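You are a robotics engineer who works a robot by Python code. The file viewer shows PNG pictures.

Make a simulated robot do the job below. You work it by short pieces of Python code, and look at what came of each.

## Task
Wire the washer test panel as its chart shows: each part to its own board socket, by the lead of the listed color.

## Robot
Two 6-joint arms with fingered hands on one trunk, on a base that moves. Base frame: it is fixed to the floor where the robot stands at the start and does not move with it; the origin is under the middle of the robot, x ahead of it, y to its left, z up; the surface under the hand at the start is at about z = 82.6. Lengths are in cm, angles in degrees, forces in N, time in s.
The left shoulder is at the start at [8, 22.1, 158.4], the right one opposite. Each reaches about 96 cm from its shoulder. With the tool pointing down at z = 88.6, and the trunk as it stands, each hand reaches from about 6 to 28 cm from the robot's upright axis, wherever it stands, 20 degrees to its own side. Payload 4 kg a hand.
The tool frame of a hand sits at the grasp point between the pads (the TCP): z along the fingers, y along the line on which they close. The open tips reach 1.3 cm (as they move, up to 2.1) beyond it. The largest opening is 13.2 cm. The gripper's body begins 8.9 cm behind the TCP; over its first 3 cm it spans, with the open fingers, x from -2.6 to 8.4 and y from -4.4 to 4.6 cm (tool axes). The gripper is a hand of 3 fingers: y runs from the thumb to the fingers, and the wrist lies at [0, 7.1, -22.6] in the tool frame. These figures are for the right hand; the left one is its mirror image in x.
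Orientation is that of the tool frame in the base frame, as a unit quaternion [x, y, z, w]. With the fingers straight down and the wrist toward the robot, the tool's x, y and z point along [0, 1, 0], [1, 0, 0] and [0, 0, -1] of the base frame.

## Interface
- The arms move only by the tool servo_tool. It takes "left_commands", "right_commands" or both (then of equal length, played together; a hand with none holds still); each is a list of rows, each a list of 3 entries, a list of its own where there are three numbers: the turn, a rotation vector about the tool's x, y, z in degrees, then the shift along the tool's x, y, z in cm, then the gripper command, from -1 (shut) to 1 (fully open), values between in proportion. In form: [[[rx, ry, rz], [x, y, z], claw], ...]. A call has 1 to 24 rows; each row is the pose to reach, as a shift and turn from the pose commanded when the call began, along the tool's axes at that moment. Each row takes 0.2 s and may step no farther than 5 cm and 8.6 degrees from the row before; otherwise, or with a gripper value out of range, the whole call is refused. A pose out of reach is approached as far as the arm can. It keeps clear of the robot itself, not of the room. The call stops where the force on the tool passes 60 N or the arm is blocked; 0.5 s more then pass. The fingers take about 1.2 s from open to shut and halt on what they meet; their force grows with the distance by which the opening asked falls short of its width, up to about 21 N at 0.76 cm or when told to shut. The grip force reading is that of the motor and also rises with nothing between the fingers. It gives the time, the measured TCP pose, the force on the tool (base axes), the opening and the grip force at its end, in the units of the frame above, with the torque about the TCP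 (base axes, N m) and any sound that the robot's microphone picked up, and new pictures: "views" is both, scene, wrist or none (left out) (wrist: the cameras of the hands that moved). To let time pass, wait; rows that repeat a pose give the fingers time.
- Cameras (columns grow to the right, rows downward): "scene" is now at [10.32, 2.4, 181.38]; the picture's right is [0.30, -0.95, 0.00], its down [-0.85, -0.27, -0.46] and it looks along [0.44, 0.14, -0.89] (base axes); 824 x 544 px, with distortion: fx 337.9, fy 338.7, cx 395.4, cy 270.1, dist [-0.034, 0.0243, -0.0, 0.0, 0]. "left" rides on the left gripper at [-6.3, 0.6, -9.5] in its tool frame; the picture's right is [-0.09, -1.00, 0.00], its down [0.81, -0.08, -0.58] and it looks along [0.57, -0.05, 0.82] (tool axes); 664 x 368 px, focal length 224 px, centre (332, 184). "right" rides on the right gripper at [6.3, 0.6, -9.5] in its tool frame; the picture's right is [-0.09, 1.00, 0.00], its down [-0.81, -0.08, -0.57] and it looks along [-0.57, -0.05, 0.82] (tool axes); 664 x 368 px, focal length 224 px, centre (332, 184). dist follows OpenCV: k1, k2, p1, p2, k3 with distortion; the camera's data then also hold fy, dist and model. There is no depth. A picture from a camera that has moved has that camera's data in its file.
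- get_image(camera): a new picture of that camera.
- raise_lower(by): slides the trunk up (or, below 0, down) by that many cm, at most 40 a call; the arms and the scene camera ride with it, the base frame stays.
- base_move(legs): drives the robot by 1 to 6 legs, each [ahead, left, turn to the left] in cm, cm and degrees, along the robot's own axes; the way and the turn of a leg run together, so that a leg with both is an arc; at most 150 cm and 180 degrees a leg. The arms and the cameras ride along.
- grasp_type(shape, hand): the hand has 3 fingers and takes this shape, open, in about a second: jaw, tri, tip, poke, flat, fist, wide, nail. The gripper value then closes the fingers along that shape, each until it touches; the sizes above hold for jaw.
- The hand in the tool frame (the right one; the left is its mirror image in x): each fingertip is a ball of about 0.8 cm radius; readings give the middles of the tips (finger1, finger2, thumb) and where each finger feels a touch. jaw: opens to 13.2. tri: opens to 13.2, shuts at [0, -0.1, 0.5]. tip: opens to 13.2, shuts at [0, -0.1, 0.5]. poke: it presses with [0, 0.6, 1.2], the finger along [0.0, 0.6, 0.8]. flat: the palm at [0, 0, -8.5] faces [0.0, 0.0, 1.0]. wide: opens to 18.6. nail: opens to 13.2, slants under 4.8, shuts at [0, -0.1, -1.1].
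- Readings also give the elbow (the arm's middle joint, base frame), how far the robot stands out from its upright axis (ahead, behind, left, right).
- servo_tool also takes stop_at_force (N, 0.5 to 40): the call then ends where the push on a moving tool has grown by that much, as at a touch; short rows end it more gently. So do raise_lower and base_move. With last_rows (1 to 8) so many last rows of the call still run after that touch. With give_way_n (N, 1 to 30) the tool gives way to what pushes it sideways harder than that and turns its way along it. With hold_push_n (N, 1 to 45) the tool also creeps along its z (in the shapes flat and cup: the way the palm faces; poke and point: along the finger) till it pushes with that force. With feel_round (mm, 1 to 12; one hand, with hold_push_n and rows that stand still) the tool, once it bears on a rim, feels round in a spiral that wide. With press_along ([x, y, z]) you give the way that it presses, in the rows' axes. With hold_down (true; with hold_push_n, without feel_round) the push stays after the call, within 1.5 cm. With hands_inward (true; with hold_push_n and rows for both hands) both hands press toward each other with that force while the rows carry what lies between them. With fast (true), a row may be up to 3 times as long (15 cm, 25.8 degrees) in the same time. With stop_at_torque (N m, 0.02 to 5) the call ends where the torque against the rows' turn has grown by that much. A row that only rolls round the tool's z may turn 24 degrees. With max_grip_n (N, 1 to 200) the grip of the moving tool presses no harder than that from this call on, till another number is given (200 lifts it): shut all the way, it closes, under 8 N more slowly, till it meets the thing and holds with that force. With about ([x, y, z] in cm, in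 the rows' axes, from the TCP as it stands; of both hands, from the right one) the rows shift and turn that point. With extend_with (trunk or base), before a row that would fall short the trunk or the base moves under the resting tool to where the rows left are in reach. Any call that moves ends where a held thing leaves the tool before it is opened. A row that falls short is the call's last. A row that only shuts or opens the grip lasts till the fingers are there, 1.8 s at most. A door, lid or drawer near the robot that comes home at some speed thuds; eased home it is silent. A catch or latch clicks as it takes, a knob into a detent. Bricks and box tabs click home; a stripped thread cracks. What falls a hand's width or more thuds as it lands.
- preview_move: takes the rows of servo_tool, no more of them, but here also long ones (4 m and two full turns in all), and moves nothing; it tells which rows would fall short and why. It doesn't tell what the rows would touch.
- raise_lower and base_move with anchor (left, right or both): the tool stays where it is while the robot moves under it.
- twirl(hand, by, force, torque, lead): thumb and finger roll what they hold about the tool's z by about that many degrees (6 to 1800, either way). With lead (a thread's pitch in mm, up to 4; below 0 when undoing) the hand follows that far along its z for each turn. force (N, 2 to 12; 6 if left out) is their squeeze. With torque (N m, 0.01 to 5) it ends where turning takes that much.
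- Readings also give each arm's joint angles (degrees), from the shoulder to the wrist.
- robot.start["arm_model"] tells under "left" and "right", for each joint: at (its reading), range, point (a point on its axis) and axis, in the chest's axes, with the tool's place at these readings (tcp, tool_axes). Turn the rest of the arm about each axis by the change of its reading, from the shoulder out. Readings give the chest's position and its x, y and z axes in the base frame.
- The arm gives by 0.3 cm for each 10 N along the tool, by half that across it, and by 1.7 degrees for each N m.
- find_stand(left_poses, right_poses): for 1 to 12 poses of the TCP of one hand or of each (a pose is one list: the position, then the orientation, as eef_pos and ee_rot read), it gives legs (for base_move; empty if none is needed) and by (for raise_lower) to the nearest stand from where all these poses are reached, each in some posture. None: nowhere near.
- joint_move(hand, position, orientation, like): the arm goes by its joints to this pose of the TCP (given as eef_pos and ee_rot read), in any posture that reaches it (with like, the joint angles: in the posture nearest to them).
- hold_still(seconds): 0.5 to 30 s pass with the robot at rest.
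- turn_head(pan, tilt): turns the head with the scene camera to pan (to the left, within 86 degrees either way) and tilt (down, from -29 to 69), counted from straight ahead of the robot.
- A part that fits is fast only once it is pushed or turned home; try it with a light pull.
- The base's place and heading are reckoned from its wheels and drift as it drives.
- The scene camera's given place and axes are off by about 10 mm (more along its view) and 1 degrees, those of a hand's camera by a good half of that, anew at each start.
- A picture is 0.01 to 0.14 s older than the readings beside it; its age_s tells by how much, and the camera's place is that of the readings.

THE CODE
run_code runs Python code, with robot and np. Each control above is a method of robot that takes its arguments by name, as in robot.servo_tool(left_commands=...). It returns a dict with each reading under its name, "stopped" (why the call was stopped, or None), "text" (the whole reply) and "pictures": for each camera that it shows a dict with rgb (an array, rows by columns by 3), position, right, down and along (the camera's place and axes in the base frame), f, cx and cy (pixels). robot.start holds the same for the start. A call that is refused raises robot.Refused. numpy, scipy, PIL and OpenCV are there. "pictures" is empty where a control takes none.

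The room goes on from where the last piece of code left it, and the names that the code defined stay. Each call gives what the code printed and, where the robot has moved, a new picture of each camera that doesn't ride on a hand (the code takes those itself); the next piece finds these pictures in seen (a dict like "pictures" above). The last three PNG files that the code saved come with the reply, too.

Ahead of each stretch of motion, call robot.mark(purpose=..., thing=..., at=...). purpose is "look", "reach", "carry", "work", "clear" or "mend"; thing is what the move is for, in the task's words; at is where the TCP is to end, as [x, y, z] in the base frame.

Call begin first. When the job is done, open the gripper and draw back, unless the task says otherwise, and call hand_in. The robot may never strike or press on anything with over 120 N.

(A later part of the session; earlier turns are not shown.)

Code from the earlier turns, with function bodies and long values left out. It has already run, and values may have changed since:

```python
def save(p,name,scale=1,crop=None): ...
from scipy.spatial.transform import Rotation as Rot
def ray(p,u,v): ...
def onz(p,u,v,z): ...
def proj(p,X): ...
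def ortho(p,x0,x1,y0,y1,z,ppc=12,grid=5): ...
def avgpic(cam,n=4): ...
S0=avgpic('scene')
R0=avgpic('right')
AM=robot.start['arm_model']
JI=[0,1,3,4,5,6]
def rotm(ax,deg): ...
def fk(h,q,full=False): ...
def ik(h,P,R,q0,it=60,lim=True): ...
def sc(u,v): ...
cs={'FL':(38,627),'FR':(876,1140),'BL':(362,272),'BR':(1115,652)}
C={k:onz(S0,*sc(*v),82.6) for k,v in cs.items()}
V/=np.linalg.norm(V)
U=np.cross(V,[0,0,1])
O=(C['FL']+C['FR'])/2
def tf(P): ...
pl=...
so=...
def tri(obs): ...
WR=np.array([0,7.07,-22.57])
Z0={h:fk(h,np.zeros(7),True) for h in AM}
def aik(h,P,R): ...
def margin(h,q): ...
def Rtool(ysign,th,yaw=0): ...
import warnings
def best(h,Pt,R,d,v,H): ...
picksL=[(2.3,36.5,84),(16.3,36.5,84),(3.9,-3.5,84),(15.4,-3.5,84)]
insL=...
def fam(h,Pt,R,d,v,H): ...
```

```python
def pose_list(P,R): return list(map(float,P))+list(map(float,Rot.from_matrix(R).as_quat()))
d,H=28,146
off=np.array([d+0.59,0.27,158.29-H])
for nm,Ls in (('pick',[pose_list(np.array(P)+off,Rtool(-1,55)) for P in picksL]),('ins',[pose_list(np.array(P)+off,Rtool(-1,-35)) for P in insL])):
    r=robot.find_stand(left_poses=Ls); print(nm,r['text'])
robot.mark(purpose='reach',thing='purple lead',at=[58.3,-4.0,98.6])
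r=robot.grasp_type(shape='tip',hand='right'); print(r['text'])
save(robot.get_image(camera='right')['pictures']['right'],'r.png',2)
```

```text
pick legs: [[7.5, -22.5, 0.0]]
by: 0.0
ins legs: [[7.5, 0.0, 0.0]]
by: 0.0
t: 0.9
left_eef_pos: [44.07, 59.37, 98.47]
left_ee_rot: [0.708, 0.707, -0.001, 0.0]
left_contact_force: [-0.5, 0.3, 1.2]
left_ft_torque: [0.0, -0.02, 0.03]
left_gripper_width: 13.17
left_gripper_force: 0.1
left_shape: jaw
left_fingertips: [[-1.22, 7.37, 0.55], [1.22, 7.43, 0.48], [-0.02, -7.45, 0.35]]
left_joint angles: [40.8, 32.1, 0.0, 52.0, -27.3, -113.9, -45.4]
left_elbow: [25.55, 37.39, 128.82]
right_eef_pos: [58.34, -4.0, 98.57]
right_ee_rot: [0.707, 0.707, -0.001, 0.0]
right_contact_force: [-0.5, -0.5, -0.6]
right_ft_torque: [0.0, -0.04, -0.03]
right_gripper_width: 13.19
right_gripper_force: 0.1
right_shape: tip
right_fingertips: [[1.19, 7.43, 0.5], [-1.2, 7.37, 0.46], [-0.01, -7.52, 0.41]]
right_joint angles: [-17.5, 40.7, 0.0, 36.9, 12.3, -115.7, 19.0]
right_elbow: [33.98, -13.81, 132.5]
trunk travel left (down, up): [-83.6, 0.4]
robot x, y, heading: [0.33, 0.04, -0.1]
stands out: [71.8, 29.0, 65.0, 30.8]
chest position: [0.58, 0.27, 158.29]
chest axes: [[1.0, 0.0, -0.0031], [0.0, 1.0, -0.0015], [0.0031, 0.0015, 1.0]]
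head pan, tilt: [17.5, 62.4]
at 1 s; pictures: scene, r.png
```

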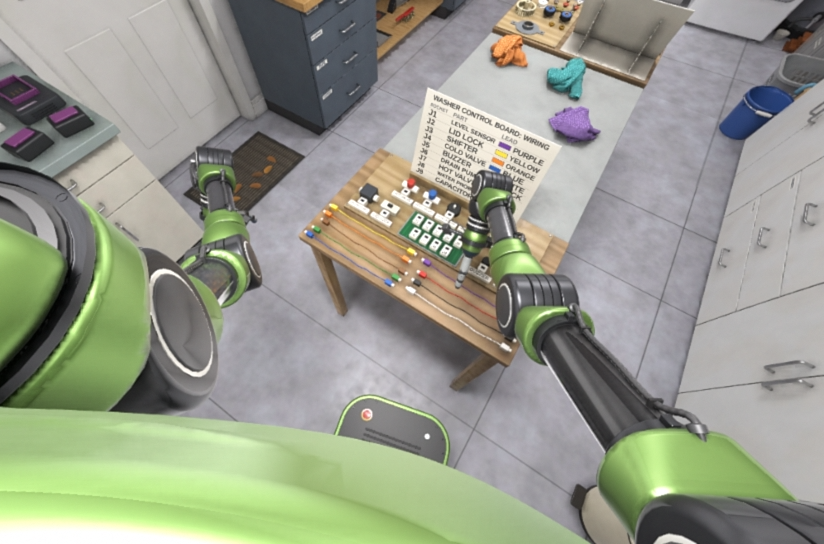

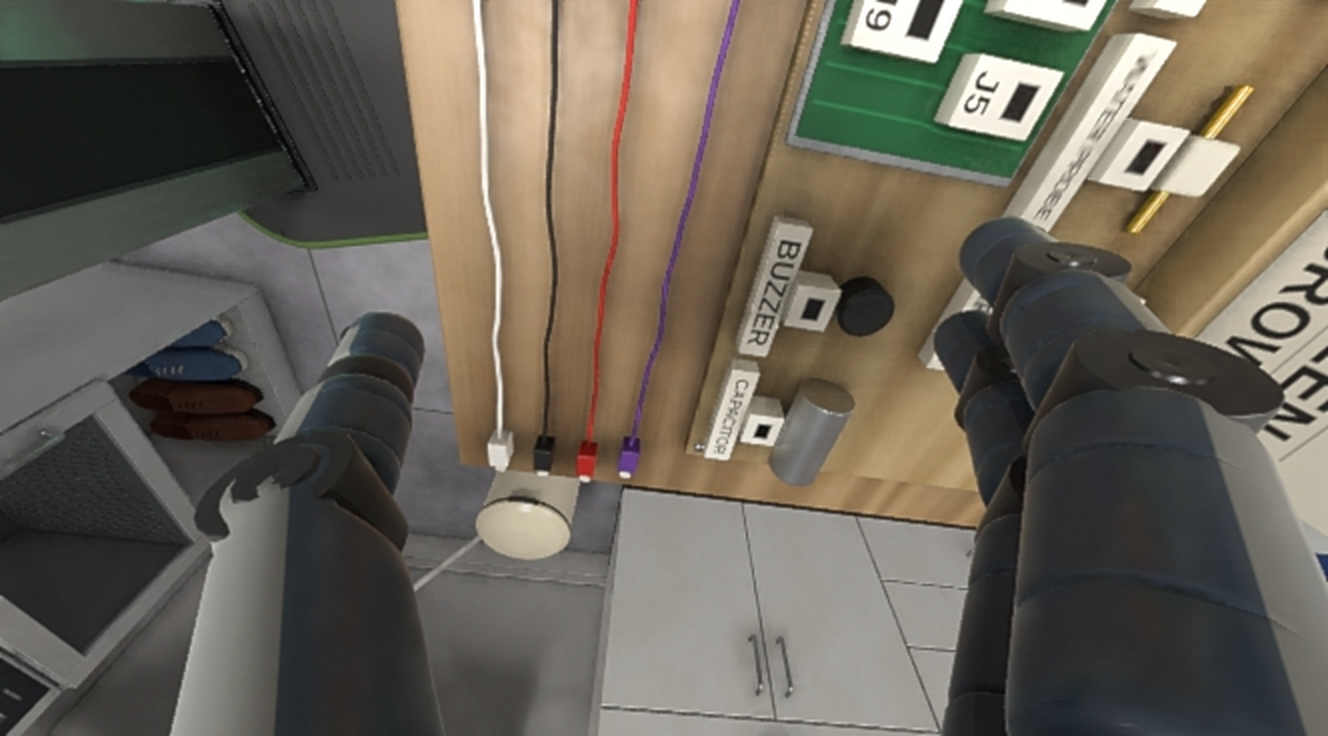

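```python
for d,H in((28,146),(28,142),(32,144)):
    off=np.array([d+0.59,0.27,158.29-H]); print(d,H)
    for P,th in [(P,55) for P in picksL]+[(P,-35) for P in insL]:
        r=robot.find_stand(left_poses=[pose_list(np.array(P)+off,Rtool(-1,th))])
        q,m=fam('left',P,Rtool(-1,th),d,0,H)
        print(P,th,r['text'].replace('\n',' '),None if q is None else q.round(0))
```

```text
28 146
(2.3, 36.5, 84) 55 legs: [] by: 0.0 [ -14.  -29.    0.  101.  -71.  -54. -151.]
(16.3, 36.5, 84) 55 legs: [] by: 0.0 [  -7.  -10.    0.   86.  -67.  -50. -160.]
(3.9, -3.5, 84) 55 legs: [[0.0, -7.5, 0.0]] by: -10.0 [ -68.   20.    0.   51.  -58. -100. -128.]
(15.4, -3.5, 84) 55 legs: [[7.5, -7.5, 0.0]] by: -10.0 [ -57.   37.    0.   21.  -63.  -85. -122.]
(27, 8, 88) -35 legs: [] by: 0.0 [  -1.    3.    0.   89. -147.   51.    3.]
(21.5, 19, 88) -35 legs: [] by: 0.0 [  16.   -3.    0.   96. -137.   62.  -13.]
(27, 0, 88) -35 legs: [] by: 0.0 [ -12.    5.    0.   87.   24.  -45. -164.]
(34, 9, 88) -35 legs: [] by: -10.0 [   0.   15.    0.   74. -145.   49.   -1.]
(27, -8, 88) -35 legs: [[0.0, -7.5, 0.0]] by: 0.0 [ -23.    9.    0.   82.   14.  -41. -150.]
(21.5, 28.5, 88) -35 legs: [] by: 0.0 [  29.    3.    0.   90. -133.   71.  -24.]
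(34, 18.4, 88) -35 legs: [] by: -10.0 [  11.   16.    0.   72. -138.   56.  -12.]
(21.5, -2, 88) -35 legs: [] by: 0.0 [ -17.   -3.    0.   95.   19.  -44. -157.]
(21.5, -6, 88) -35 legs: [] by: 0.0 [ -23.   -0.    0.   93.   13.  -43. -149.]
(34, 0, 88) -35 legs: [] by: -10.0 [ -11.   16.    0.   72. -153.   43.   12.]
(34, 9.2, 88) -35 legs: [] by: -10.0 [   0.   15.    0.   74. -144.   49.   -1.]
28 142
(2.3, 36.5, 84) 55 legs: [] by: 0.0 [ -14.  -32.    0.  109.  -67.  -56. -158.]
(16.3, 36.5, 84) 55 legs: [] by: 0.0 [  -7.  -11.    0.   95.  -62.  -53. -168.]
(3.9, -3.5, 84) 55 legs: [[0.0, -7.5, 0.0]] by: -10.0 [ -68.   16.    0.   63.  -59. -105. -135.]
(15.4, -3.5, 84) 55 legs: [[7.5, -7.5, 0.0]] by: -10.0 [ -57.   28.    0.   45.  -62.  -92. -135.]
(27, 8, 88) -35 legs: [] by: 0.0 [  -1.    3.    0.   96. -150.   57.    7.]
(21.5, 19, 88) -35 legs: [] by: 0.0 [  16.   -3.    0.  102. -139.   67.   -8.]
(27, 0, 88) -35 legs: [] by: 0.0 [ -12.    5.    0.   94.   22.  -51. -161.]
(34, 9, 88) -35 legs: [] by: -10.0 [   0.   14.    0.   82. -148.   55.    4.]
(27, -8, 88) -35 legs: [] by: 0.0 [ -23.    9.    0.   89.   12.  -48. -148.]
(21.5, 28.5, 88) -35 legs: [] by: 0.0 [  29.    3.    0.   96. -134.   76.  -18.]
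(34, 18.4, 88) -35 legs: [] by: -10.0 [  11.   16.    0.   79. -141.   61.   -7.]
(21.5, -2, 88) -35 legs: [] by: 0.0 [ -17.   -3.    0.  102.   17.  -51. -154.]
(21.5, -6, 88) -35 legs: [] by: 0.0 [ -23.   -0.    0.  100.   11.  -49. -147.]
(34, 0, 88) -35 legs: [] by: -10.0 [ -11.   16.    0.   80. -156.   49.   16.]
(34, 9.2, 88) -35 legs: [] by: -10.0 [   0.   14.    0.   82. -147.   55.    4.]
32 144
(2.3, 36.5, 84) 55 legs: [] by: 0.0 [ -11.  -25.    0.  102.  -67.  -53. -158.]
(16.3, 36.5, 84) 55 legs: [] by: 0.0 [  -6.   -5.    0.   85.  -64.  -50. -165.]
(3.9, -3.5, 84) 55 legs: [[0.0, -7.5, 0.0]] by: -10.0 [ -64.   21.    0.   52.  -60.  -98. -132.]
(15.4, -3.5, 84) 55 legs: [[7.5, -7.5, 0.0]] by: -10.0 None
(27, 8, 88) -35 legs: [] by: 0.0 [  -1.    9.    0.   85. -148.   53.    4.]
(21.5, 19, 88) -35 legs: [] by: 0.0 [  15.    3.    0.   93. -139.   63.  -10.]
(27, 0, 88) -35 legs: [] by: -10.0 [ -11.   11.    0.   83. -156.   47.   16.]
(34, 9, 88) -35 legs: [[7.5, 0.0, 0.0]] by: 0.0 [   0.   21.    0.   68. -145.   49.   -1.]
(27, -8, 88) -35 legs: [[7.5, 0.0, 0.0]] by: 0.0 [ -21.   15.    0.   78.   15.  -43. -152.]
(21.5, 28.5, 88) -35 legs: [] by: 0.0 [  27.    8.    0.   86. -134.   71.  -20.]
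(34, 18.4, 88) -35 legs: [] by: -20.0 [  10.   23.    0.   66. -138.   55.  -11.]
(21.5, -2, 88) -35 legs: [] by: 0.0 [ -16.    3.    0.   92.   20.  -48. -158.]
(21.5, -6, 88) -35 legs: [] by: 0.0 [ -21.    5.    0.   90.   14.  -46. -151.]
(34, 0, 88) -35 legs: [[7.5, -7.5, 0.0]] by: 0.0 [ -10.   23.    0.   66. -152.   44.   11.]
(34, 9.2, 88) -35 legs: [[7.5, 0.0, 0.0]] by: 0.0 [   0.   21.    0.   68. -145.   49.   -1.]
at 1 s; pictures: scene
```

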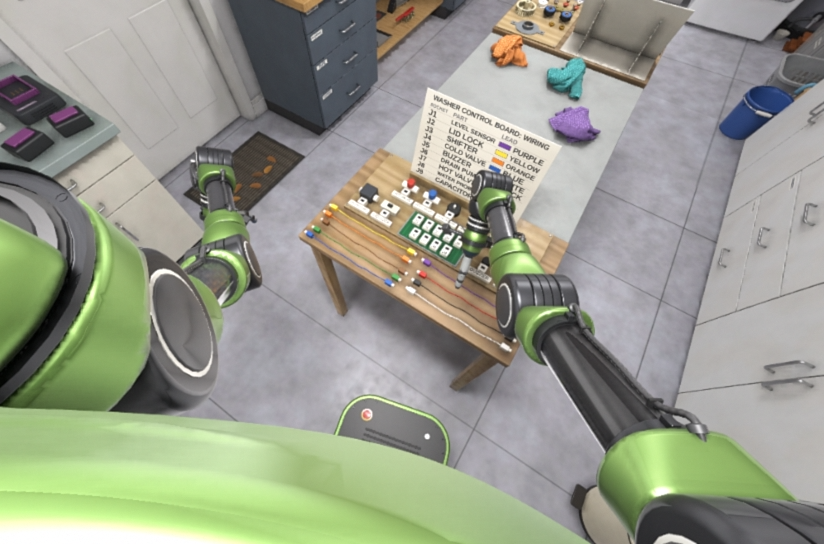

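```python
ST=dict(robot.start)
def upd(r):
    for k,v in r.items():
        if k not in('pictures','text'): ST[k]=v
    return r
def cur(h): return np.array(ST[h+'_eef_pos'],float),Rot.from_quat(ST[h+'_ee_rot']).as_matrix()
def rel(P0,R0,P,R,g):
    return [list(map(float,Rot.from_matrix(R0.T@R).as_rotvec(degrees=True))),list(map(float,R0.T@(np.array(P)-P0))),float(g)]
d,H=28,146; off=np.array([d+0.59,0.27,158.29-H])
P0,R0_=cur('left')
for P,th in [((34,18.4,88),-35),((15.4,-3.5,84),55),((3.9,-3.5,84),55)]:
    r=robot.preview_move(left_commands=[rel(P0,R0_,np.array(P)+off,Rtool(-1,th),1)])
    print(P,r['text'],'\n')
# joint-interpolated way to the far pick posture
def jpath(h,q0,q1,n):
    Cp=np.array(ST['chest position']); Ca=np.array(ST['chest axes']).T
    out=[]
    for s in np.linspace(0,1,n+1)[1:]:
        p,R=fk(h,q0+(q1-q0)*s); out.append((Cp+Ca@p,Ca@R))
    return out
q0=np.array(ST['left_joint angles'])
qa=fam('left',(16,36.5,90),Rtool(-1,55),d,0,H)[0]; qb=fam('left',(34,18.4,88),Rtool(-1,-35),d,0,H)[0]
path=jpath('left',q0,qa,10)+jpath('left',qa,qb,14)
r=robot.preview_move(left_commands=[rel(P0,R0_,P,R,1) for P,R in path]); print(r['text'],r.keys())
```

```text
(34, 18.4, 88) left hand would fall short: row 1 (row 1: joint 6 at its end (1 is at the shoulder); short by 4.1 cm and 18.0 degrees; another posture of the arm reaches the last pose; with extend_with the robot looks for a place from which the rows are in reach)
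left fingertips at the last pose, as now bent (base frame): [[55.3, 19.2, 99.4], [55.3, 17.3, 100.8], [70.2, 18.3, 100.2]] 

(15.4, -3.5, 84) left hand would fall short: row 1 (row 1: joint 5 at its end (1 is at the shoulder); short by 59.6 cm and 171.0 degrees; another posture of the arm reaches the last pose; with extend_with the robot looks for a place from which the rows are in reach)
left fingertips at the last pose, as now bent (base frame): [[36.7, -2.3, 97.1], [36.7, -3.7, 95.2], [51.6, -3.0, 96.2]] 

(3.9, -3.5, 84) left hand would fall short: row 1 (row 1: joint 5 at its end (1 is at the shoulder); short by 60.8 cm and 171.0 degrees; another posture of the arm reaches the last pose; with extend_with the robot looks for a place from which the rows are in reach)
left fingertips at the last pose, as now bent (base frame): [[25.2, -2.3, 97.1], [25.2, -3.7, 95.1], [40.1, -3.1, 96.2]] 

left hand would fall short: row 16, 17, 18, 19, 20, 21, 22, 23, 24 (row 16: the arm is stretched; short by 2.5 cm and 244.0 degrees; another posture of the arm reaches the last pose; with extend_with the robot looks for a place from which the rows are in reach)
left fingertips at the last pose, as now bent (base frame): [[55.2, 19.2, 99.2], [55.2, 17.3, 100.5], [70.1, 18.4, 100.0]] dict_keys(['stopped', 'text', 'left hand would fall short', 'left fingertips at the last pose, as now bent (base frame)', 'pictures'])
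at 1 s; pictures: scene
```

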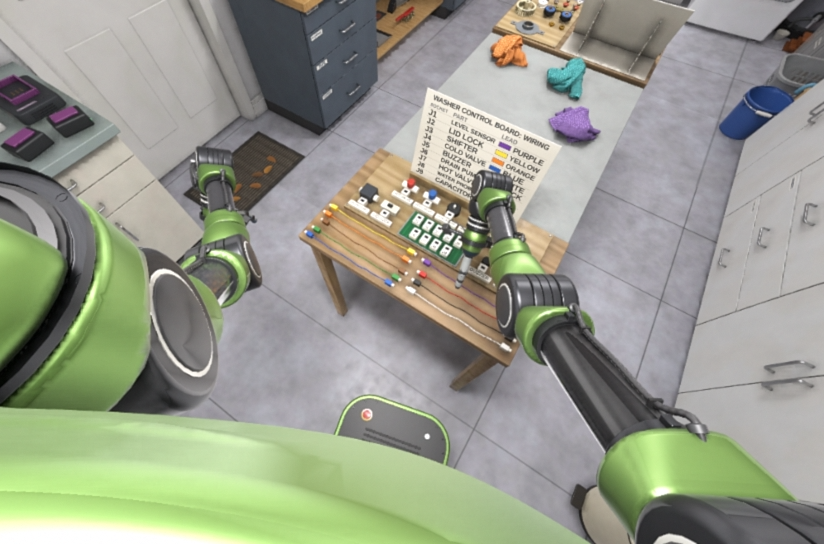

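```python
def rows_of(P0,R0,path,g):
    rows=[]; prev=np.zeros(3)
    for i,(P,R) in enumerate(path):
        r=rel(P0,R0,P,R,g[i] if hasattr(g,'__len__') else g); v=np.array(r[0]); n=np.linalg.norm(v)
        if n>1e-6:
            v2=v*(n-360)/n
            if np.linalg.norm(v2-prev)<np.linalg.norm(v-prev): v=v2
        r[0]=list(map(float,v)); prev=v; rows.append(r)
    return rows
rows=rows_of(P0,R0_,path,1)
print(np.array([r[0] for r in rows]))
print(robot.preview_move(left_commands=rows)['text'])
# same but without crossing the straight wrist
qc=fam('left',(21.5,-6,88),Rtool(-1,-35),d,0,H)[0]; print(qc)
path2=jpath('left',q0,qa,10)+jpath('left',qa,qc,14)
print(robot.preview_move(left_commands=rows_of(P0,R0_,path2,1))['text'])
```

```text
[[ -1.55  -2.08  17.79]
 [ -1.13  -4.09  35.98]
 [  1.15  -5.86  54.35]
 [  5.39  -7.31  72.65]
 [ 11.74  -8.31  90.63]
 [ 20.4   -8.7  107.96]
 [ 31.61  -8.28 124.19]
 [ 45.65  -6.83 138.77]
 [ 62.8   -4.06 150.9 ]
 [ 83.29   0.36 159.49]
 [ 76.77  16.65 157.66]
 [ 69.24  31.48 156.71]
 [ 60.68  44.61 156.76]
 [ 51.08  55.76 157.89]
 [ 40.45  64.56 160.12]
 [ 28.87  70.58 163.36]
 [ 16.48  73.38 167.4 ]
 [  3.58  72.56 171.84]
 [ -9.42  67.88 176.15]
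 [-21.91  59.36 179.59]
 [-33.21  47.39 181.41]
 [-42.63  32.78 180.93]
 [-49.61  16.7  177.7 ]
 [-53.86   0.42 171.59]]
every row is in reach
left fingertips at the last pose, as now bent (base frame): [[55.2, 19.2, 99.2], [55.2, 17.3, 100.5], [70.1, 18.4, 100.0]]
[ -23.1    -0.45    0.     93.16   12.66  -42.74 -149.03]
every row is in reach
left fingertips at the last pose, as now bent (base frame): [[42.8, -5.1, 99.1], [42.8, -7.1, 100.5], [57.7, -6.0, 100.0]]
at 1 s; pictures: scene
```

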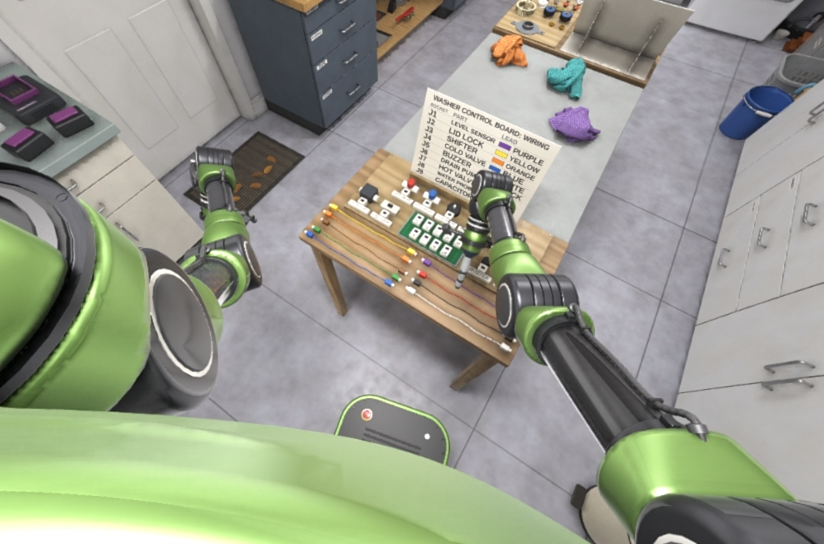

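```python
for d,H in((28,146),(28,143),(31,143)):
  off=np.array([d+0.59,0.27,158.29-H])
  qa=fam('left',(16,36.5,90),Rtool(-1,55),d,0,H)[0]
  for P in [(15.4,-3.5,84),(3.9,-3.5,84),(2.3,36.5,84),(16.3,36.5,84)]:
    qc=fam('left',P,Rtool(-1,55),d,0,H)[0]
    path2=jpath('left',q0,qa,10)+jpath('left',qa,qc,10)
    print(d,H,P,qc.round(0),robot.preview_move(left_commands=rows_of(P0,R0_,path2,1))['text'].split('\n')[0])
```

```text
28 146 (15.4, -3.5, 84) [ -57.   37.    0.   21.  -63.  -85. -122.] every row is in reach
28 146 (3.9, -3.5, 84) [ -68.   20.    0.   51.  -58. -100. -128.] every row is in reach
28 146 (2.3, 36.5, 84) [ -14.  -29.    0.  101.  -71.  -54. -151.] every row is in reach
28 146 (16.3, 36.5, 84) [  -7.  -10.    0.   86.  -67.  -50. -160.] every row is in reach
28 143 (15.4, -3.5, 84) [ -57.   29.    0.   41.  -62.  -90. -133.] left hand would fall short: row 10 (row 10: joint 6 at its end (1 is at the shoulder); short by 0.8 cm and 4.0 degrees; another posture of the arm reaches the last pose; with extend_with the robot looks for a place from which the rows are in reach)
28 143 (3.9, -3.5, 84) [ -68.   17.    0.   60.  -59. -104. -133.] left hand would fall short: row 10 (row 10: joint 6 at its end (1 is at the shoulder); short by 0.8 cm and 4.0 degrees; another posture of the arm reaches the last pose; with extend_with the robot looks for a place from which the rows are in reach)
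28 143 (2.3, 36.5, 84) [ -14.  -31.    0.  107.  -68.  -55. -156.] left hand would fall short: row 10, 11 (row 10: joint 6 at its end (1 is at the shoulder); short by 0.8 cm and 4.0 degrees; another posture of the arm reaches the last pose; with extend_with the robot looks for a place from which the rows are in reach)
28 143 (16.3, 36.5, 84) [  -7.  -11.    0.   93.  -63.  -52. -166.] left hand would fall short: row 10 (row 10: joint 6 at its end (1 is at the shoulder); short by 0.8 cm and 4.0 degrees; another posture of the arm reaches the last pose; with extend_with the robot looks for a place from which the rows are in reach)
31 143 (15.4, -3.5, 84) [ -54.   35.    0.   31.  -63.  -86. -130.] left hand would fall short: row 10 (row 10: joint 6 at its end (1 is at the shoulder); short by 1.1 cm and 5.0 degrees; another posture of the arm reaches the last pose; with extend_with the robot looks for a place from which the rows are in reach)
31 143 (3.9, -3.5, 84) [ -65.   19.    0.   56.  -60. -100. -134.] left hand would fall short: row 10 (row 10: joint 6 at its end (1 is at the shoulder); short by 1.1 cm and 5.0 degrees; another posture of the arm reaches the last pose; with extend_with the robot looks for a place from which the rows are in reach)
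31 143 (2.3, 36.5, 84) [ -12.  -27.    0.  105.  -67.  -54. -159.] left hand would fall short: row 10, 11 (row 10: joint 6 at its end (1 is at the shoulder); short by 1.1 cm and 5.0 degrees; another posture of the arm reaches the last pose; with extend_with the robot looks for a place from which the rows are in reach)
31 143 (16.3, 36.5, 84) [  -7.   -7.    0.   89.  -63.  -51. -167.] left hand would fall short: row 10, 11 (row 10: joint 6 at its end (1 is at the shoulder); short by 1.1 cm and 5.0 degrees; another posture of the arm reaches the last pose; with extend_with the robot looks for a place from which the rows are in reach)
at 1 s; pictures: scene
```

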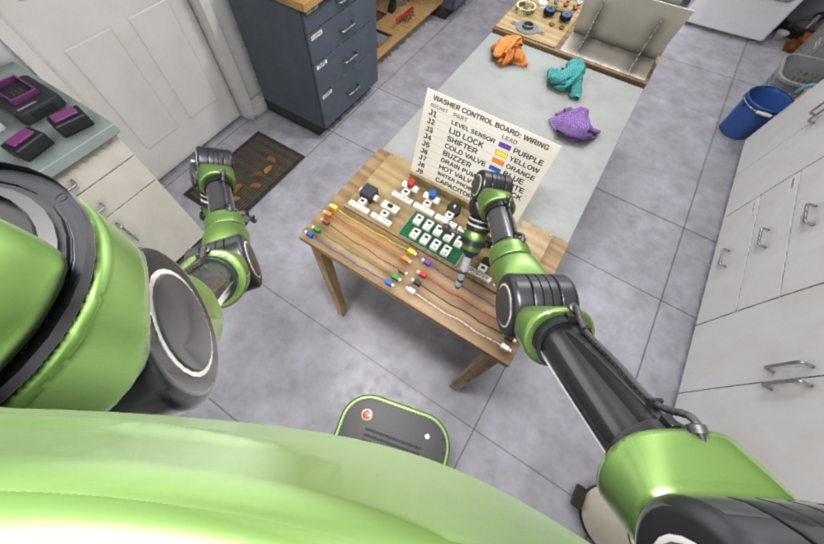

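```python
d,H=26.5,146
qR1=fam('right',(15,-32,92),Rtool(-1,-50),d,0,H)[0]
qL1=fam('left',(0,30,94),Rtool(-1,50),d,0,H)[0]
qR0=np.array(ST['right_joint angles']); qL0=np.array(ST['left_joint angles'])
print(qR0,qR1,qL0,qL1)
def steps(P0,R0,path):
    a=[];b=[]
    for P,R in path:
        a.append(np.linalg.norm(P-P0)); b.append(np.degrees(Rot.from_matrix(R0.T@R).magnitude())); P0,R0=P,R
    return np.array(a),np.array(b)
pR=jpath('right',qR0,qR1,24); pL=jpath('left',qL0,qL1,24)
print(steps(*cur('right'),pR)); print(steps(*cur('left'),pL))
for (P,R),(P2,R2) in zip(pR[::2],pL[::2]):
    print(tf(P),tf(P+R@[0,8,0]),tf(P+R@[0,-8,0]),'|',P2)
```

```text
[ -17.5   40.5    0.    37.2   12.4 -115.8   19. ] [ -15.78  -15.68    0.    107.92  -55.35  -63.74 -170.75] [  40.8   32.1    0.    52.1  -27.3 -113.9  -45.4] [ -37.45  -36.27    0.    124.04  -60.59  -79.93 -154.71]
(array([1.01, 0.98, 0.81, 0.71, 0.7 , 0.77, 0.9 , 1.06, 1.23, 1.4 , 1.56, 1.71, 1.85, 1.98, 2.1 , 2.22, 2.32, 2.43, 2.52, 2.62, 2.72, 2.82, 2.92, 3.02]), array([7.89, 7.83, 7.9 , 7.97, 8.04, 8.11, 8.18, 8.25, 8.32, 8.39, 8.46, 8.54, 8.61, 8.68, 8.75, 8.82, 8.89, 8.96, 9.03, 9.11, 9.18, 9.25, 9.32, 9.39]))
(array([3.3 , 3.11, 3.  , 2.89, 2.77, 2.65, 2.53, 2.4 , 2.28, 2.15, 2.03, 1.92, 1.81, 1.71, 1.63, 1.56, 1.52, 1.51, 1.52, 1.56, 1.62, 1.7 , 1.8 , 1.91]), array([7.61, 7.66, 7.68, 7.71, 7.73, 7.75, 7.77, 7.78, 7.79, 7.8 , 7.81, 7.82, 7.82, 7.82, 7.82, 7.82, 7.81, 7.8 , 7.79, 7.78, 7.77, 7.76, 7.74, 7.72]))
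[ 12.8  -16.53  97.59] [ 20.18 -13.49  98.09] [  5.41 -19.56  97.09] | [44.99 56.33 97.7 ]
[ 13.03 -16.34  95.83] [ 19.42 -11.76  97.29] [  6.63 -20.91  94.37] | [45.93 50.58 95.91]
[ 12.61 -16.62  94.54] [ 17.52 -10.72  96.81] [  7.71 -22.52  92.27] | [45.71 45.11 94.51]
[ 11.61 -17.52  93.56] [ 14.6  -10.64  96.36] [  8.63 -24.39  90.76] | [44.47 40.18 93.54]
[ 10.18 -19.13  92.8 ] [ 10.98 -11.74  95.76] [  9.39 -26.52  89.85] | [42.43 36.01 93.03]
[  8.55 -21.53  92.26] [  7.08 -14.15  94.98] [ 10.03 -28.9   89.53] | [39.83 32.74 93.  ]
[  6.95 -24.7   92.  ] [  3.33 -17.9   94.16] [ 10.58 -31.5   89.84] | [36.96 30.43 93.49]
[  5.62 -28.55  92.2 ] [  0.17 -22.86  93.59] [ 11.07 -34.24  90.8 ] | [34.11 29.07 94.52]
[  4.7  -32.91  93.07] [ -2.12 -28.77  93.67] [ 11.52 -37.04  92.47] | [31.53 28.53 96.11]
[  4.25 -37.5   94.85] [ -3.41 -35.2   94.81] [ 11.91 -39.79  94.89] | [29.43 28.67 98.28]
[  4.23 -42.    97.72] [ -3.75 -41.63  97.36] [ 12.21 -42.36  98.08] | [ 27.97  29.23 101.03]
[  4.49 -46.05 101.76] [ -3.38 -47.5  101.52] [ 12.35 -44.61 102.01] | [ 27.2   29.98 104.35]
at 1 s; pictures: none, as the robot has not moved
```

```python
def chest(): return np.array(ST['chest position'],float),np.array(ST['chest axes'],float).T
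def toC(P,R):
    Cp,Ca=chest(); return Ca.T@(np.array(P)-Cp),Ca.T@R
def fkw(h,q):
    Cp,Ca=chest(); p,R=fk(h,q); return Cp+Ca@p,Ca@R
def ikpos(h,Pc,q):
    q=q.copy()
    for _ in range(30):
        p,r,pts,axs=fk(h,q,True); e=Pc-p
        if np.linalg.norm(e)<0.003: break
        J=np.cross(axs[:3],p-pts[:3]).T
        dq=J.T@np.linalg.solve(J@J.T+0.2*np.eye(3),e); dq*=min(1,0.3/np.abs(dq).max())
        q[[0,1,3]]+=np.degrees(dq)
    return q
def qnow(h):
    q,e=ik(h,*toC(*cur(h)),ST[h+'_joint angles'],lim=False); return q
def wpath(h,q0,q1,Pfun,n=60):
    """wrist joints go straight from q0 to q1, the TCP follows Pfun(s) (base frame)"""
    Cp,Ca=chest(); out=[];qs=[];q=q0.copy()
    for s in np.linspace(0,1,n+1):
        q[4:]=q0[4:]+(q1[4:]-q0[4:])*s
        q=ikpos(h,Ca.T@(Pfun(s)-Cp),q); out.append(fkw(h,q)); qs.append(q.copy())
    return out,np.array(qs)
def interp(path,u):
    i=min(int(u),len(path)-2); f=u-i; (Pa,Ra),(Pb,Rb)=path[i],path[i+1]
    return Pa+(Pb-Pa)*f, Ra@Rot.from_rotvec(Rot.from_matrix(Ra.T@Rb).as_rotvec()*f).as_matrix()
def cost(path,vl=4.0,va=8.0):
    a,b=steps(*path[0],path[1:]); return np.r_[0,np.cumsum(np.maximum(a/vl,b/va)+1e-9)]
def resample(path,n=None,vl=4.0,va=8.0):
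    c=cost(path,vl,va); n=n or max(1,int(np.ceil(c[-1])))
    return [interp(path,np.interp(x,c,np.arange(len(path)))) for x in np.linspace(0,c[-1],n+1)[1:]]
def gcmd(w): return float(np.clip(2*w/13.2-1,-1,1))
def show(r,hs=('left','right')):
    print('t',r.get('t'),'stopped',r.get('stopped'))
    for h in hs:
        P,R=cur(h); print(h,'TCP(table)',tf(P),'F',r[h+'_contact_force'],'w',r[h+'_gripper_width'],'gf',r[h+'_gripper_force'],'q',r[h+'_joint angles'],'tips',r[h+'_fingertips'])
    known={'t','stopped','text','pictures','trunk travel left (down, up)','robot x, y, heading','stands out','chest position','chest axes','head pan, tilt'}
    suf=('_eef_pos','_ee_rot','_contact_force','_ft_torque','_gripper_width','_gripper_force','_shape','_fingertips','_joint angles','_elbow')
    for k,v in r.items():
        if k not in known and not k.endswith(suf): print('  ',k,':',v)
off=np.array([d+0.59,0.27,158.29-H])
qa=qnow('right'); qb=qR1.copy(); qb[6]=-148; Pa=cur('right')[0]; Pb=np.array([11,-32,93])+off
pR,qs=wpath('right',qa,qb,lambda s:Pa+(Pb-Pa)*s); print(qs[::10],cost(pR)[-1])
qa=qnow('left'); Pa2=cur('left')[0]; Pb2=np.array([0,30,94])+off
pL,qs=wpath('left',qa,qL1,lambda s:Pa2+(Pb2-Pa2)*s); print(qs[::10],cost(pL)[-1])
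pR=resample(pR,24); pL=resample(pL,24)
print(steps(*cur('right'),pR)[1].max(),steps(*cur('left'),pL)[1].max())
rr=rows_of(*cur('right'),pR,[gcmd(w) for w in np.r_[np.linspace(12,2.4,10),[2.4]*14]]); rl=rows_of(*cur('left'),pL,1)
pv=robot.preview_move(left_commands=rl,right_commands=rr)['text']; print(pv)
if pv.startswith('every row'):
    robot.mark(purpose='reach',thing='purple lead',at=list(Pb))
    r=upd(robot.servo_tool(left_commands=rl,right_commands=rr,views='wrist')); show(r)
    print(Pb,cur('right')[0],Pb2,cur('left')[0])
    save(r['pictures']['right'],'r.png',2)
    S1=avgpic('scene'); save(S1,'s.png',4,(290,80,590,380))
```

```text
[[ -17.53   41.63    0.     34.88   12.26 -114.77   18.84]
 [ -13.87   60.49    0.     -5.8     1.   -106.27   -8.97]
 [  -9.77   66.87    0.    -21.53  -10.27  -97.76  -36.77]
 [  -6.5    69.52    0.    -29.61  -21.54  -89.25  -64.58]
 [  -5.71   70.01    0.    -34.31  -32.81  -80.75  -92.39]
 [  -8.26   68.89    0.    -39.54  -44.08  -72.24 -120.19]
 [ -12.99   66.41    0.    -49.05  -55.35  -63.74 -148.  ]] 24.136157828006738
[[  40.88   32.91    0.     50.26  -27.28 -113.22  -45.12]
 [  38.02   12.16    0.     84.91  -32.84 -107.67  -63.39]
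 [  33.33    1.98    0.     99.17  -38.39 -102.12  -81.65]
 [  25.83   -6.35    0.    109.1   -43.94  -96.58  -99.92]
 [  14.09  -14.34    0.    116.37  -49.49  -91.03 -118.18]
 [  -4.46  -23.32    0.    121.37  -55.04  -85.48 -136.44]
 [ -37.7   -36.35    0.    124.18  -60.59  -79.93 -154.71]] 23.97077840956124
8.045382278774294 7.990140863891731
right hand would fall short: row 3, 4, 5, 6, 7, 8, 9, 10, 11, 12, 13, 14, 15, 16, 17, 18, 19, 20, 21, 22, 23, 24 (row 3: joint 3 at its end (1 is at the shoulder); short by 1.5 cm and 5.0 degrees; another posture of the arm reaches the last pose; with extend_with the robot looks for a place from which the rows are in reach)
left fingertips at the last pose, as now bent (base frame): [[19.7, 31.3, 107.0], [19.7, 29.7, 105.2], [34.6, 30.4, 106.2]]
right fingertips at the last pose, as now bent (base frame): [[34.5, -30.2, 111.8], [33.2, -28.8, 110.3], [41.6, -34.8, 99.5]]
at 1 s; pictures: scene
```

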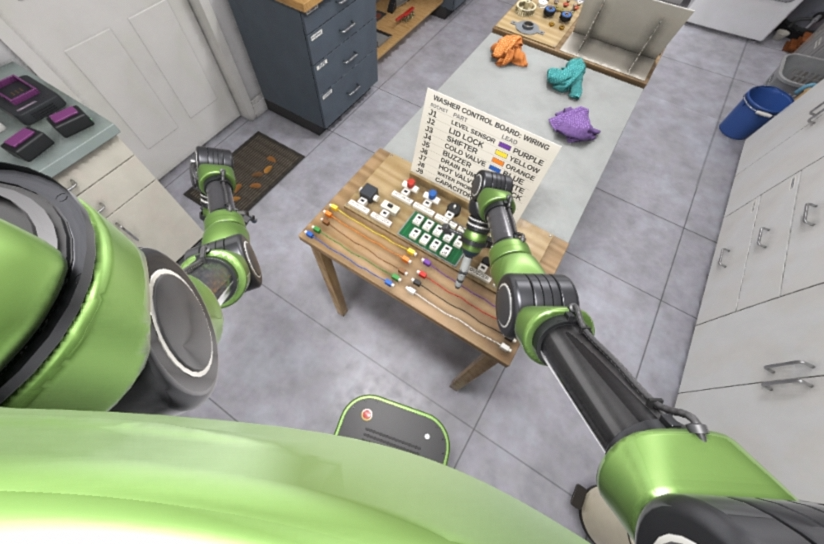

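```python
def jpath0(h,q0,q1,n=60): return [fkw(h,q0+(q1-q0)*s) for s in np.linspace(0,1,n+1)]
qa=qnow('right'); qb=qR1.copy(); qb[6]=-146
qb=ikpos('right',toC(Pb,np.eye(3))[0],qb); print(qb)
pR0=jpath0('right',qa,qb); n=len(pR0)
pR0=[(P+np.array([0,0,4*np.sin(np.pi*i/(n-1))]),R) for i,(P,R) in enumerate(pR0)]
print(cost(pR0)[-1],min(P[2] for P,R in pR0))
pR=resample(pR0,24); print(steps(*cur('right'),pR)[1].max())
rr=rows_of(*cur('right'),pR,[gcmd(w) for w in np.r_[np.linspace(12,2.4,10),[2.4]*14]])
pv=robot.preview_move(left_commands=rl,right_commands=rr)['text']; print(pv)
if pv.startswith('every row'):
    robot.mark(purpose='reach',thing='purple lead',at=list(Pb))
    r=upd(robot.servo_tool(left_commands=rl,right_commands=rr,views='wrist')); show(r)
    print(Pb,cur('right')[0],Pb2,cur('left')[0])
    save(r['pictures']['right'],'r.png',2)
    S1=avgpic('scene'); save(S1,'s.png',4,(290,80,590,380))
```

```text
[ -12.54  -24.08    0.    119.73  -55.35  -63.74 -146.  ]
22.690311114464603 96.16843416329557
7.562499462711064
every row is in reach
left fingertips at the last pose, as now bent (base frame): [[19.7, 31.3, 107.0], [19.7, 29.7, 105.2], [34.6, 30.4, 106.2]]
right fingertips at the last pose, as now bent (base frame): [[30.7, -30.9, 103.6], [31.7, -29.0, 102.4], [44.9, -34.3, 107.1]]
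t 6.3 stopped None
left TCP(table) [-26.81   7.63 106.29] F [-0.3, -0.3, 0.7] w 13.17 gf 0.1 q [-37.9, -36.0, 0.0, 123.9, -60.9, -80.2, -154.5] tips [[-1.22, 7.37, 0.55], [1.22, 7.43, 0.48], [-0.02, -7.45, 0.35]]
right TCP(table) [  0.67 -48.99 105.46] F [0.1, -0.8, -0.2] w 2.37 gf 0.1 q [-12.3, -24.1, 0.0, 119.9, -55.1, -63.8, -146.1] tips [[1.24, 2.0, 0.54], [-1.19, 2.06, 0.5], [-0.02, -2.16, 0.44]]
   left joints allow a turn about the tool's z of : [10.0, -60.0]
   right joints allow a turn about the tool's z of : [80.0, -10.0]
[ 38.09 -31.73 105.29] [ 37.9  -31.75 105.46] [ 27.09  30.27 106.29] [ 27.14  30.26 106.29]
at 6 s; pictures: scene, r.png, s.png
```

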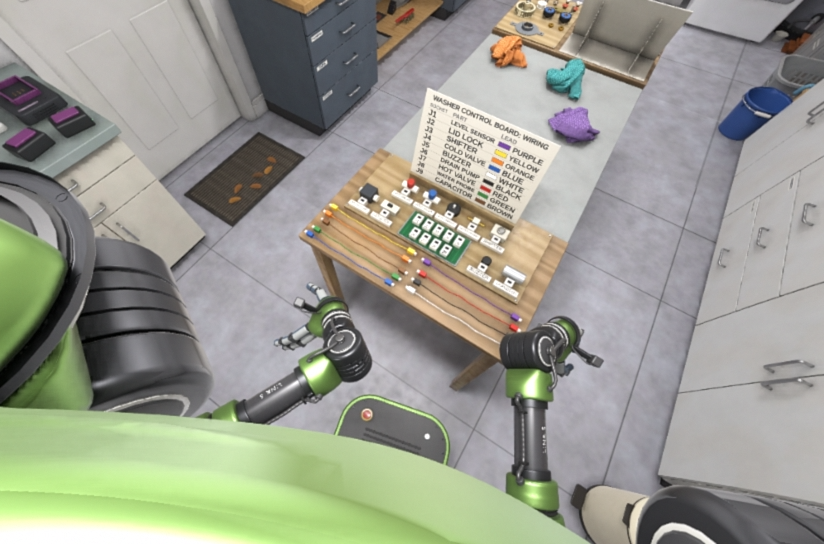

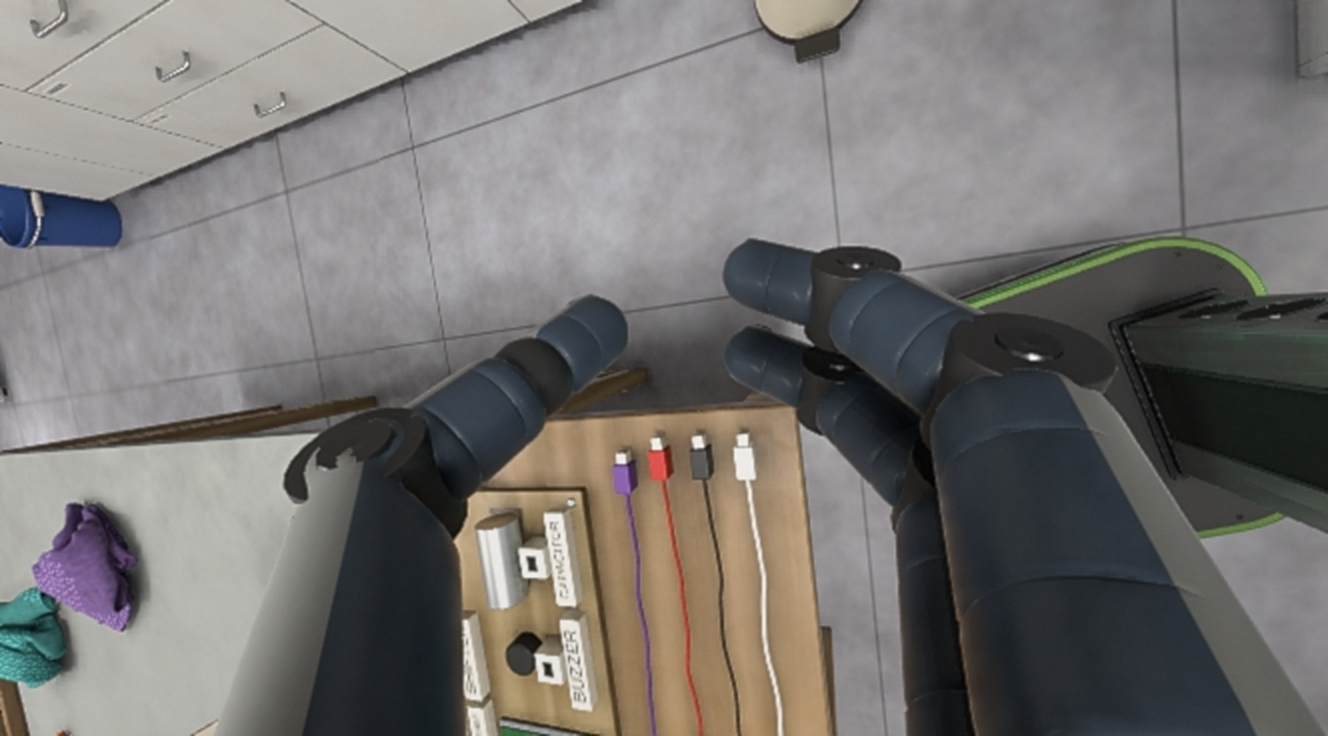

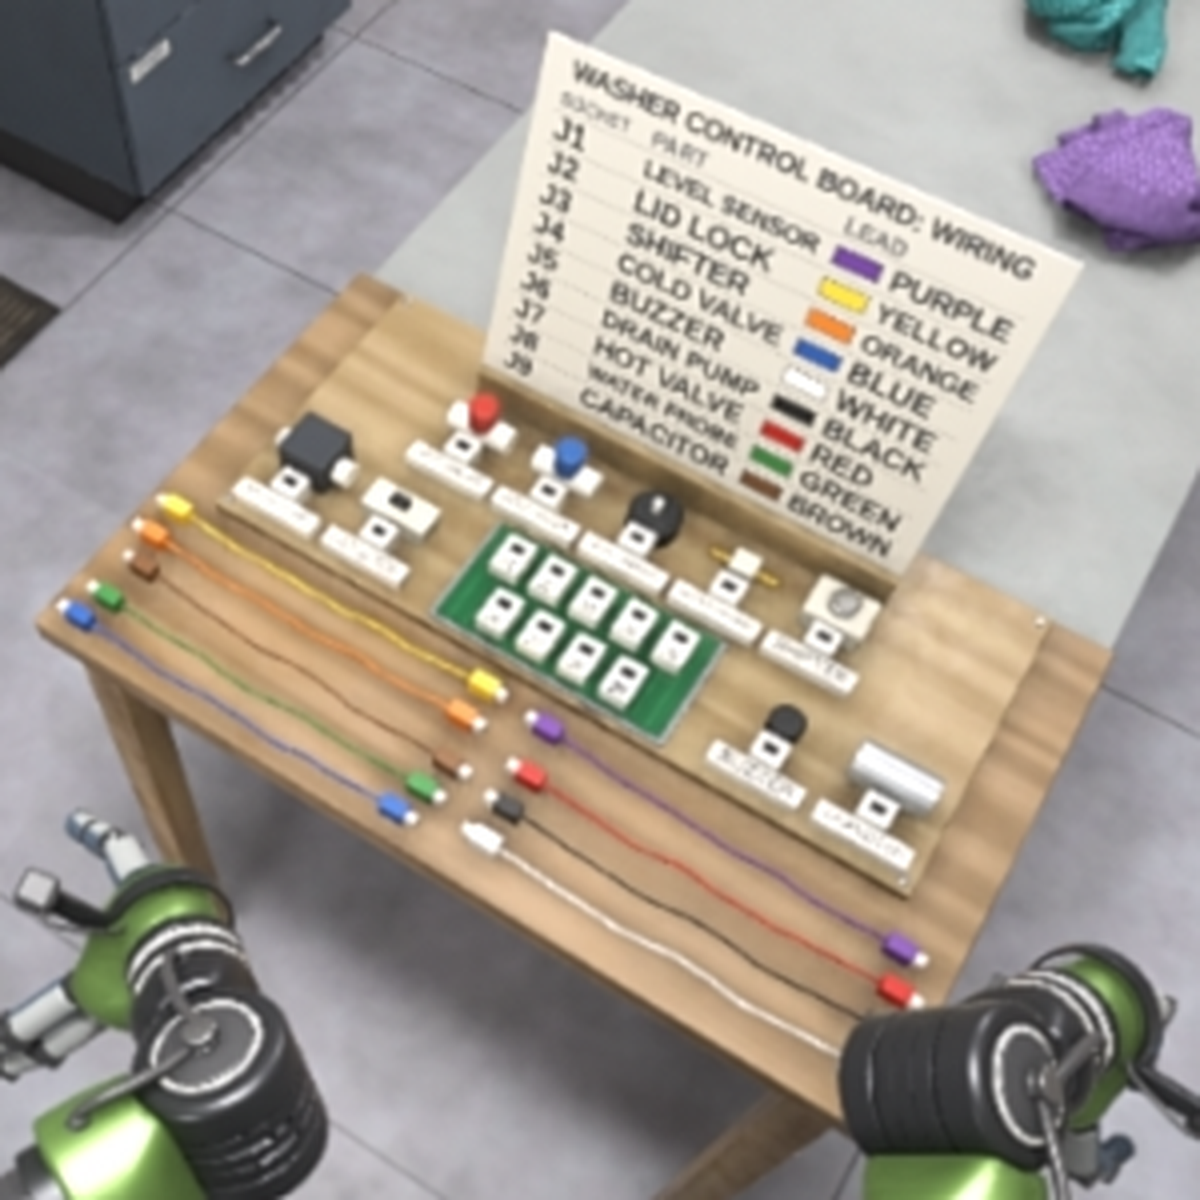

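```python
R1=avgpic('right')
print('legs',tf(onz(S1,457,387,0)),tf(onz(S1,342,314,0)))
for z in(15,25): print('base',z,onz(S1,398,403,z),onz(S1,368,395,z),onz(S1,449,445,z),onz(S1,336,430,z))
def camtool(h,p):
    P,R=cur(h); q=dict(p); q['position']=R.T@(p['position']-P)
    for k in('right','down','along'): q[k]=R.T@p[k]
    return q
ct=camtool('right',R1); print({k:ct[k] for k in('position','right','down','along')})
def onplane(p,u,v,n,c):
    d=ray(p,u,v); o=np.array(p['position']); n=np.array(n,float); return o+d*(c-o@n)/(d@n)
print('tips proj',proj(ct,ST['right_fingertips'])*2)
for nm,(u,v),x in [('f1 tip',(755,270),1.2),('f1 j1 cap',(856,265),2.1),('f1 j2 cap',(1032,345),2.3),('f2 j1 cap',(832,362),-0.3),('th tip',(597,325),0),('th j1',(535,372),0.3),('th j2 cap',(345,452),1.1)]:
    print(nm,onplane(ct,u/2,v/2,[1,0,0],x))
save(R1,'r.png',8,(280,200,400,290))
L1=avgpic('left'); save(L1,'l.png',2)
```

```text
legs [  4.45 -35.66   0.  ] [ 3.28 38.04  0.  ]
base 15 [27.16  6.35 15.  ] [26.3  20.77 15.  ] [ 17.26 -20.25  15.  ] [ 7.9  29.46 15.  ]
base 25 [26.12  6.1  25.  ] [25.31 19.66 25.  ] [ 16.81 -18.91  25.  ] [ 8.01 27.82 25.  ]
{'position': array([ 6.55,  0.5 , -9.43]), 'right': array([-0.09,  1.  , -0.  ]), 'down': array([-0.81, -0.08, -0.58]), 'along': array([-0.58, -0.05,  0.82])}
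tips proj [[743.6  305.23]
 [745.21 383.49]
 [587.73 362.05]]
f1 tip [1.2  2.64 2.69]
f1 j1 cap [2.1  4.58 0.43]
f1 j2 cap [ 2.3   5.87 -3.55]
f2 j1 cap [-0.3   4.18 -0.02]
th tip [ 0.   -2.15  2.39]
th j1 [ 0.3  -3.34 -0.3 ]
th j2 cap [ 1.1  -5.92 -3.59]
at 6 s; pictures: r.png, l.png
```

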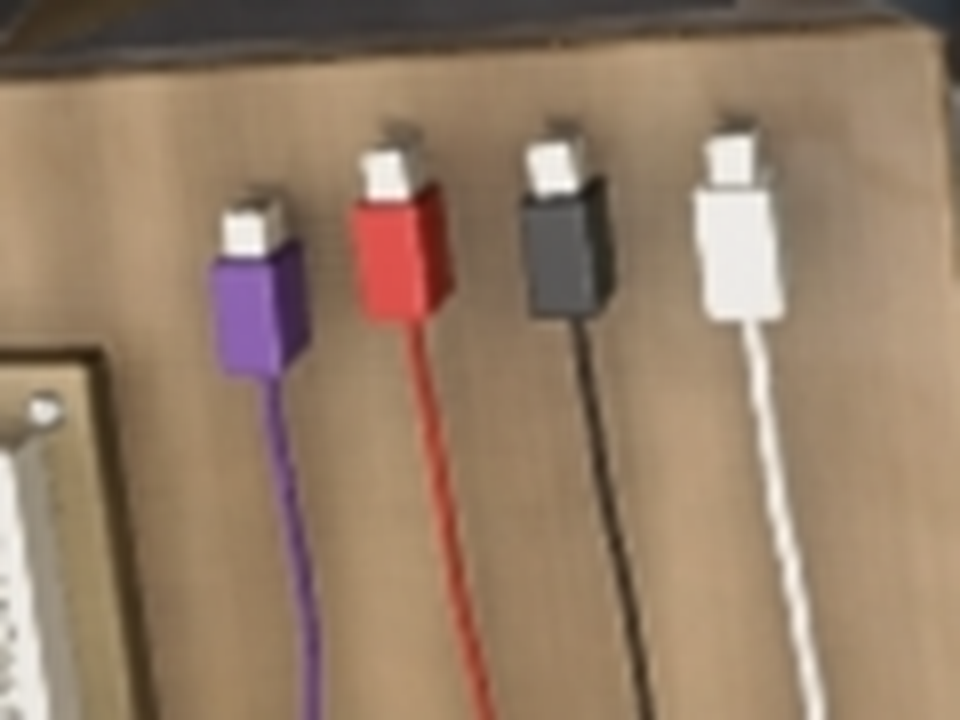

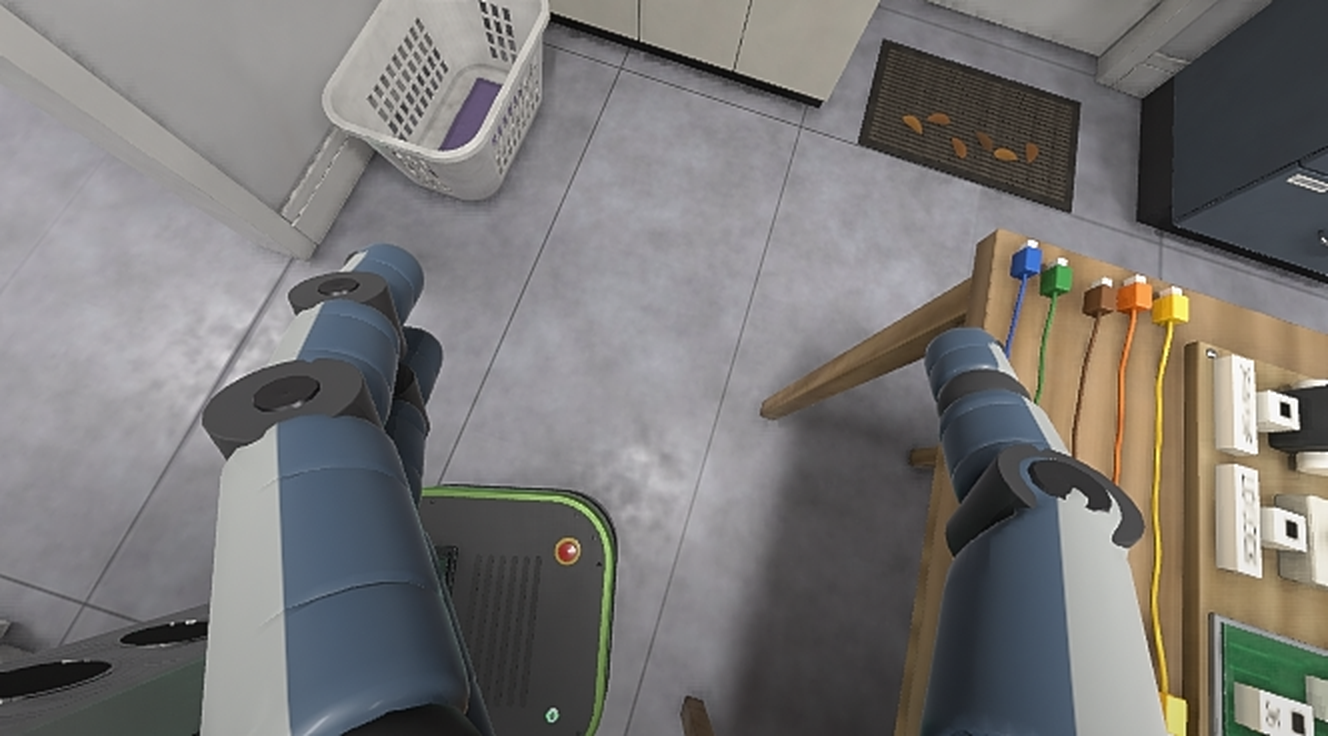

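```python
r=upd(robot.hold_still(seconds=0.5)) if False else None
OBS=[]  # hand camera views kept for calibration
old=dict(S0=S0,S1=S1,R0=R0,R1=R1,L1=L1,O=O.copy(),U=U.copy(),V=V.copy(),STR=cur('right'),STL=cur('left'))
robot.mark(purpose='reach',thing='purple lead',at=[52.5,-18.5,93])
r=upd(robot.base_move(legs=[[21.5,25.7,-15.95]])); print(r['stopped'],r['robot x, y, heading'])
r=upd(robot.raise_lower(by=-12.3)); print(r['stopped'],r['chest position'])
r=upd(robot.turn_head(pan=0,tilt=66)); show(r); print(r['chest position'],r['chest axes'],r['robot x, y, heading'])
S2=avgpic('scene',6); R2=avgpic('right'); L2=avgpic('left')
print({k:v for k,v in S2.items() if k!='rgb'})
save(S2,'s.png',3.5,(215,130,575,420)); save(R2,'r.png',2); save(L2,'l.png',2)
```

```text
None [25.1, 22.78, -16.1]
None [25.11, 22.66, 146.17]
t 11.9 stopped None
left TCP(table) [ 0.53 29.87 94.03] F [0.7, -0.5, -0.3] w 13.17 gf 0.1 q [-37.7, -36.0, 0.0, 123.9, -60.8, -80.1, -154.5] tips [[-1.22, 7.37, 0.55], [1.22, 7.43, 0.48], [-0.02, -7.45, 0.35]]
right TCP(table) [ 11.32 -32.11  93.14] F [-0.1, -0.5, 0.5] w 2.37 gf 0.1 q [-12.2, -24.0, 0.0, 119.9, -55.1, -63.7, -146.1] tips [[1.24, 2.0, 0.54], [-1.19, 2.06, 0.5], [-0.02, -2.16, 0.44]]
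[25.11, 22.67, 146.19] [[0.9611, -0.2761, -0.0004], [0.2761, 0.9611, -0.0002], [0.0004, 0.0001, 1.0]] [25.13, 22.8, -16.1]
{'position': array([ 34.32,  19.97, 168.74]), 'right': array([-0.28, -0.96,  0.  ]), 'down': array([-0.88,  0.25, -0.41]), 'along': array([ 0.39, -0.11, -0.91]), 'f': 337.9, 'cx': 395.4, 'cy': 270.1, 'fy': 338.7, 'dist': array([-0.03,  0.02, -0.  ,  0.  ,  0.  ]), 'model': 'radial', 'age_s': 0.022}
at 12 s; pictures: scene, s.png, r.png, l.png
```

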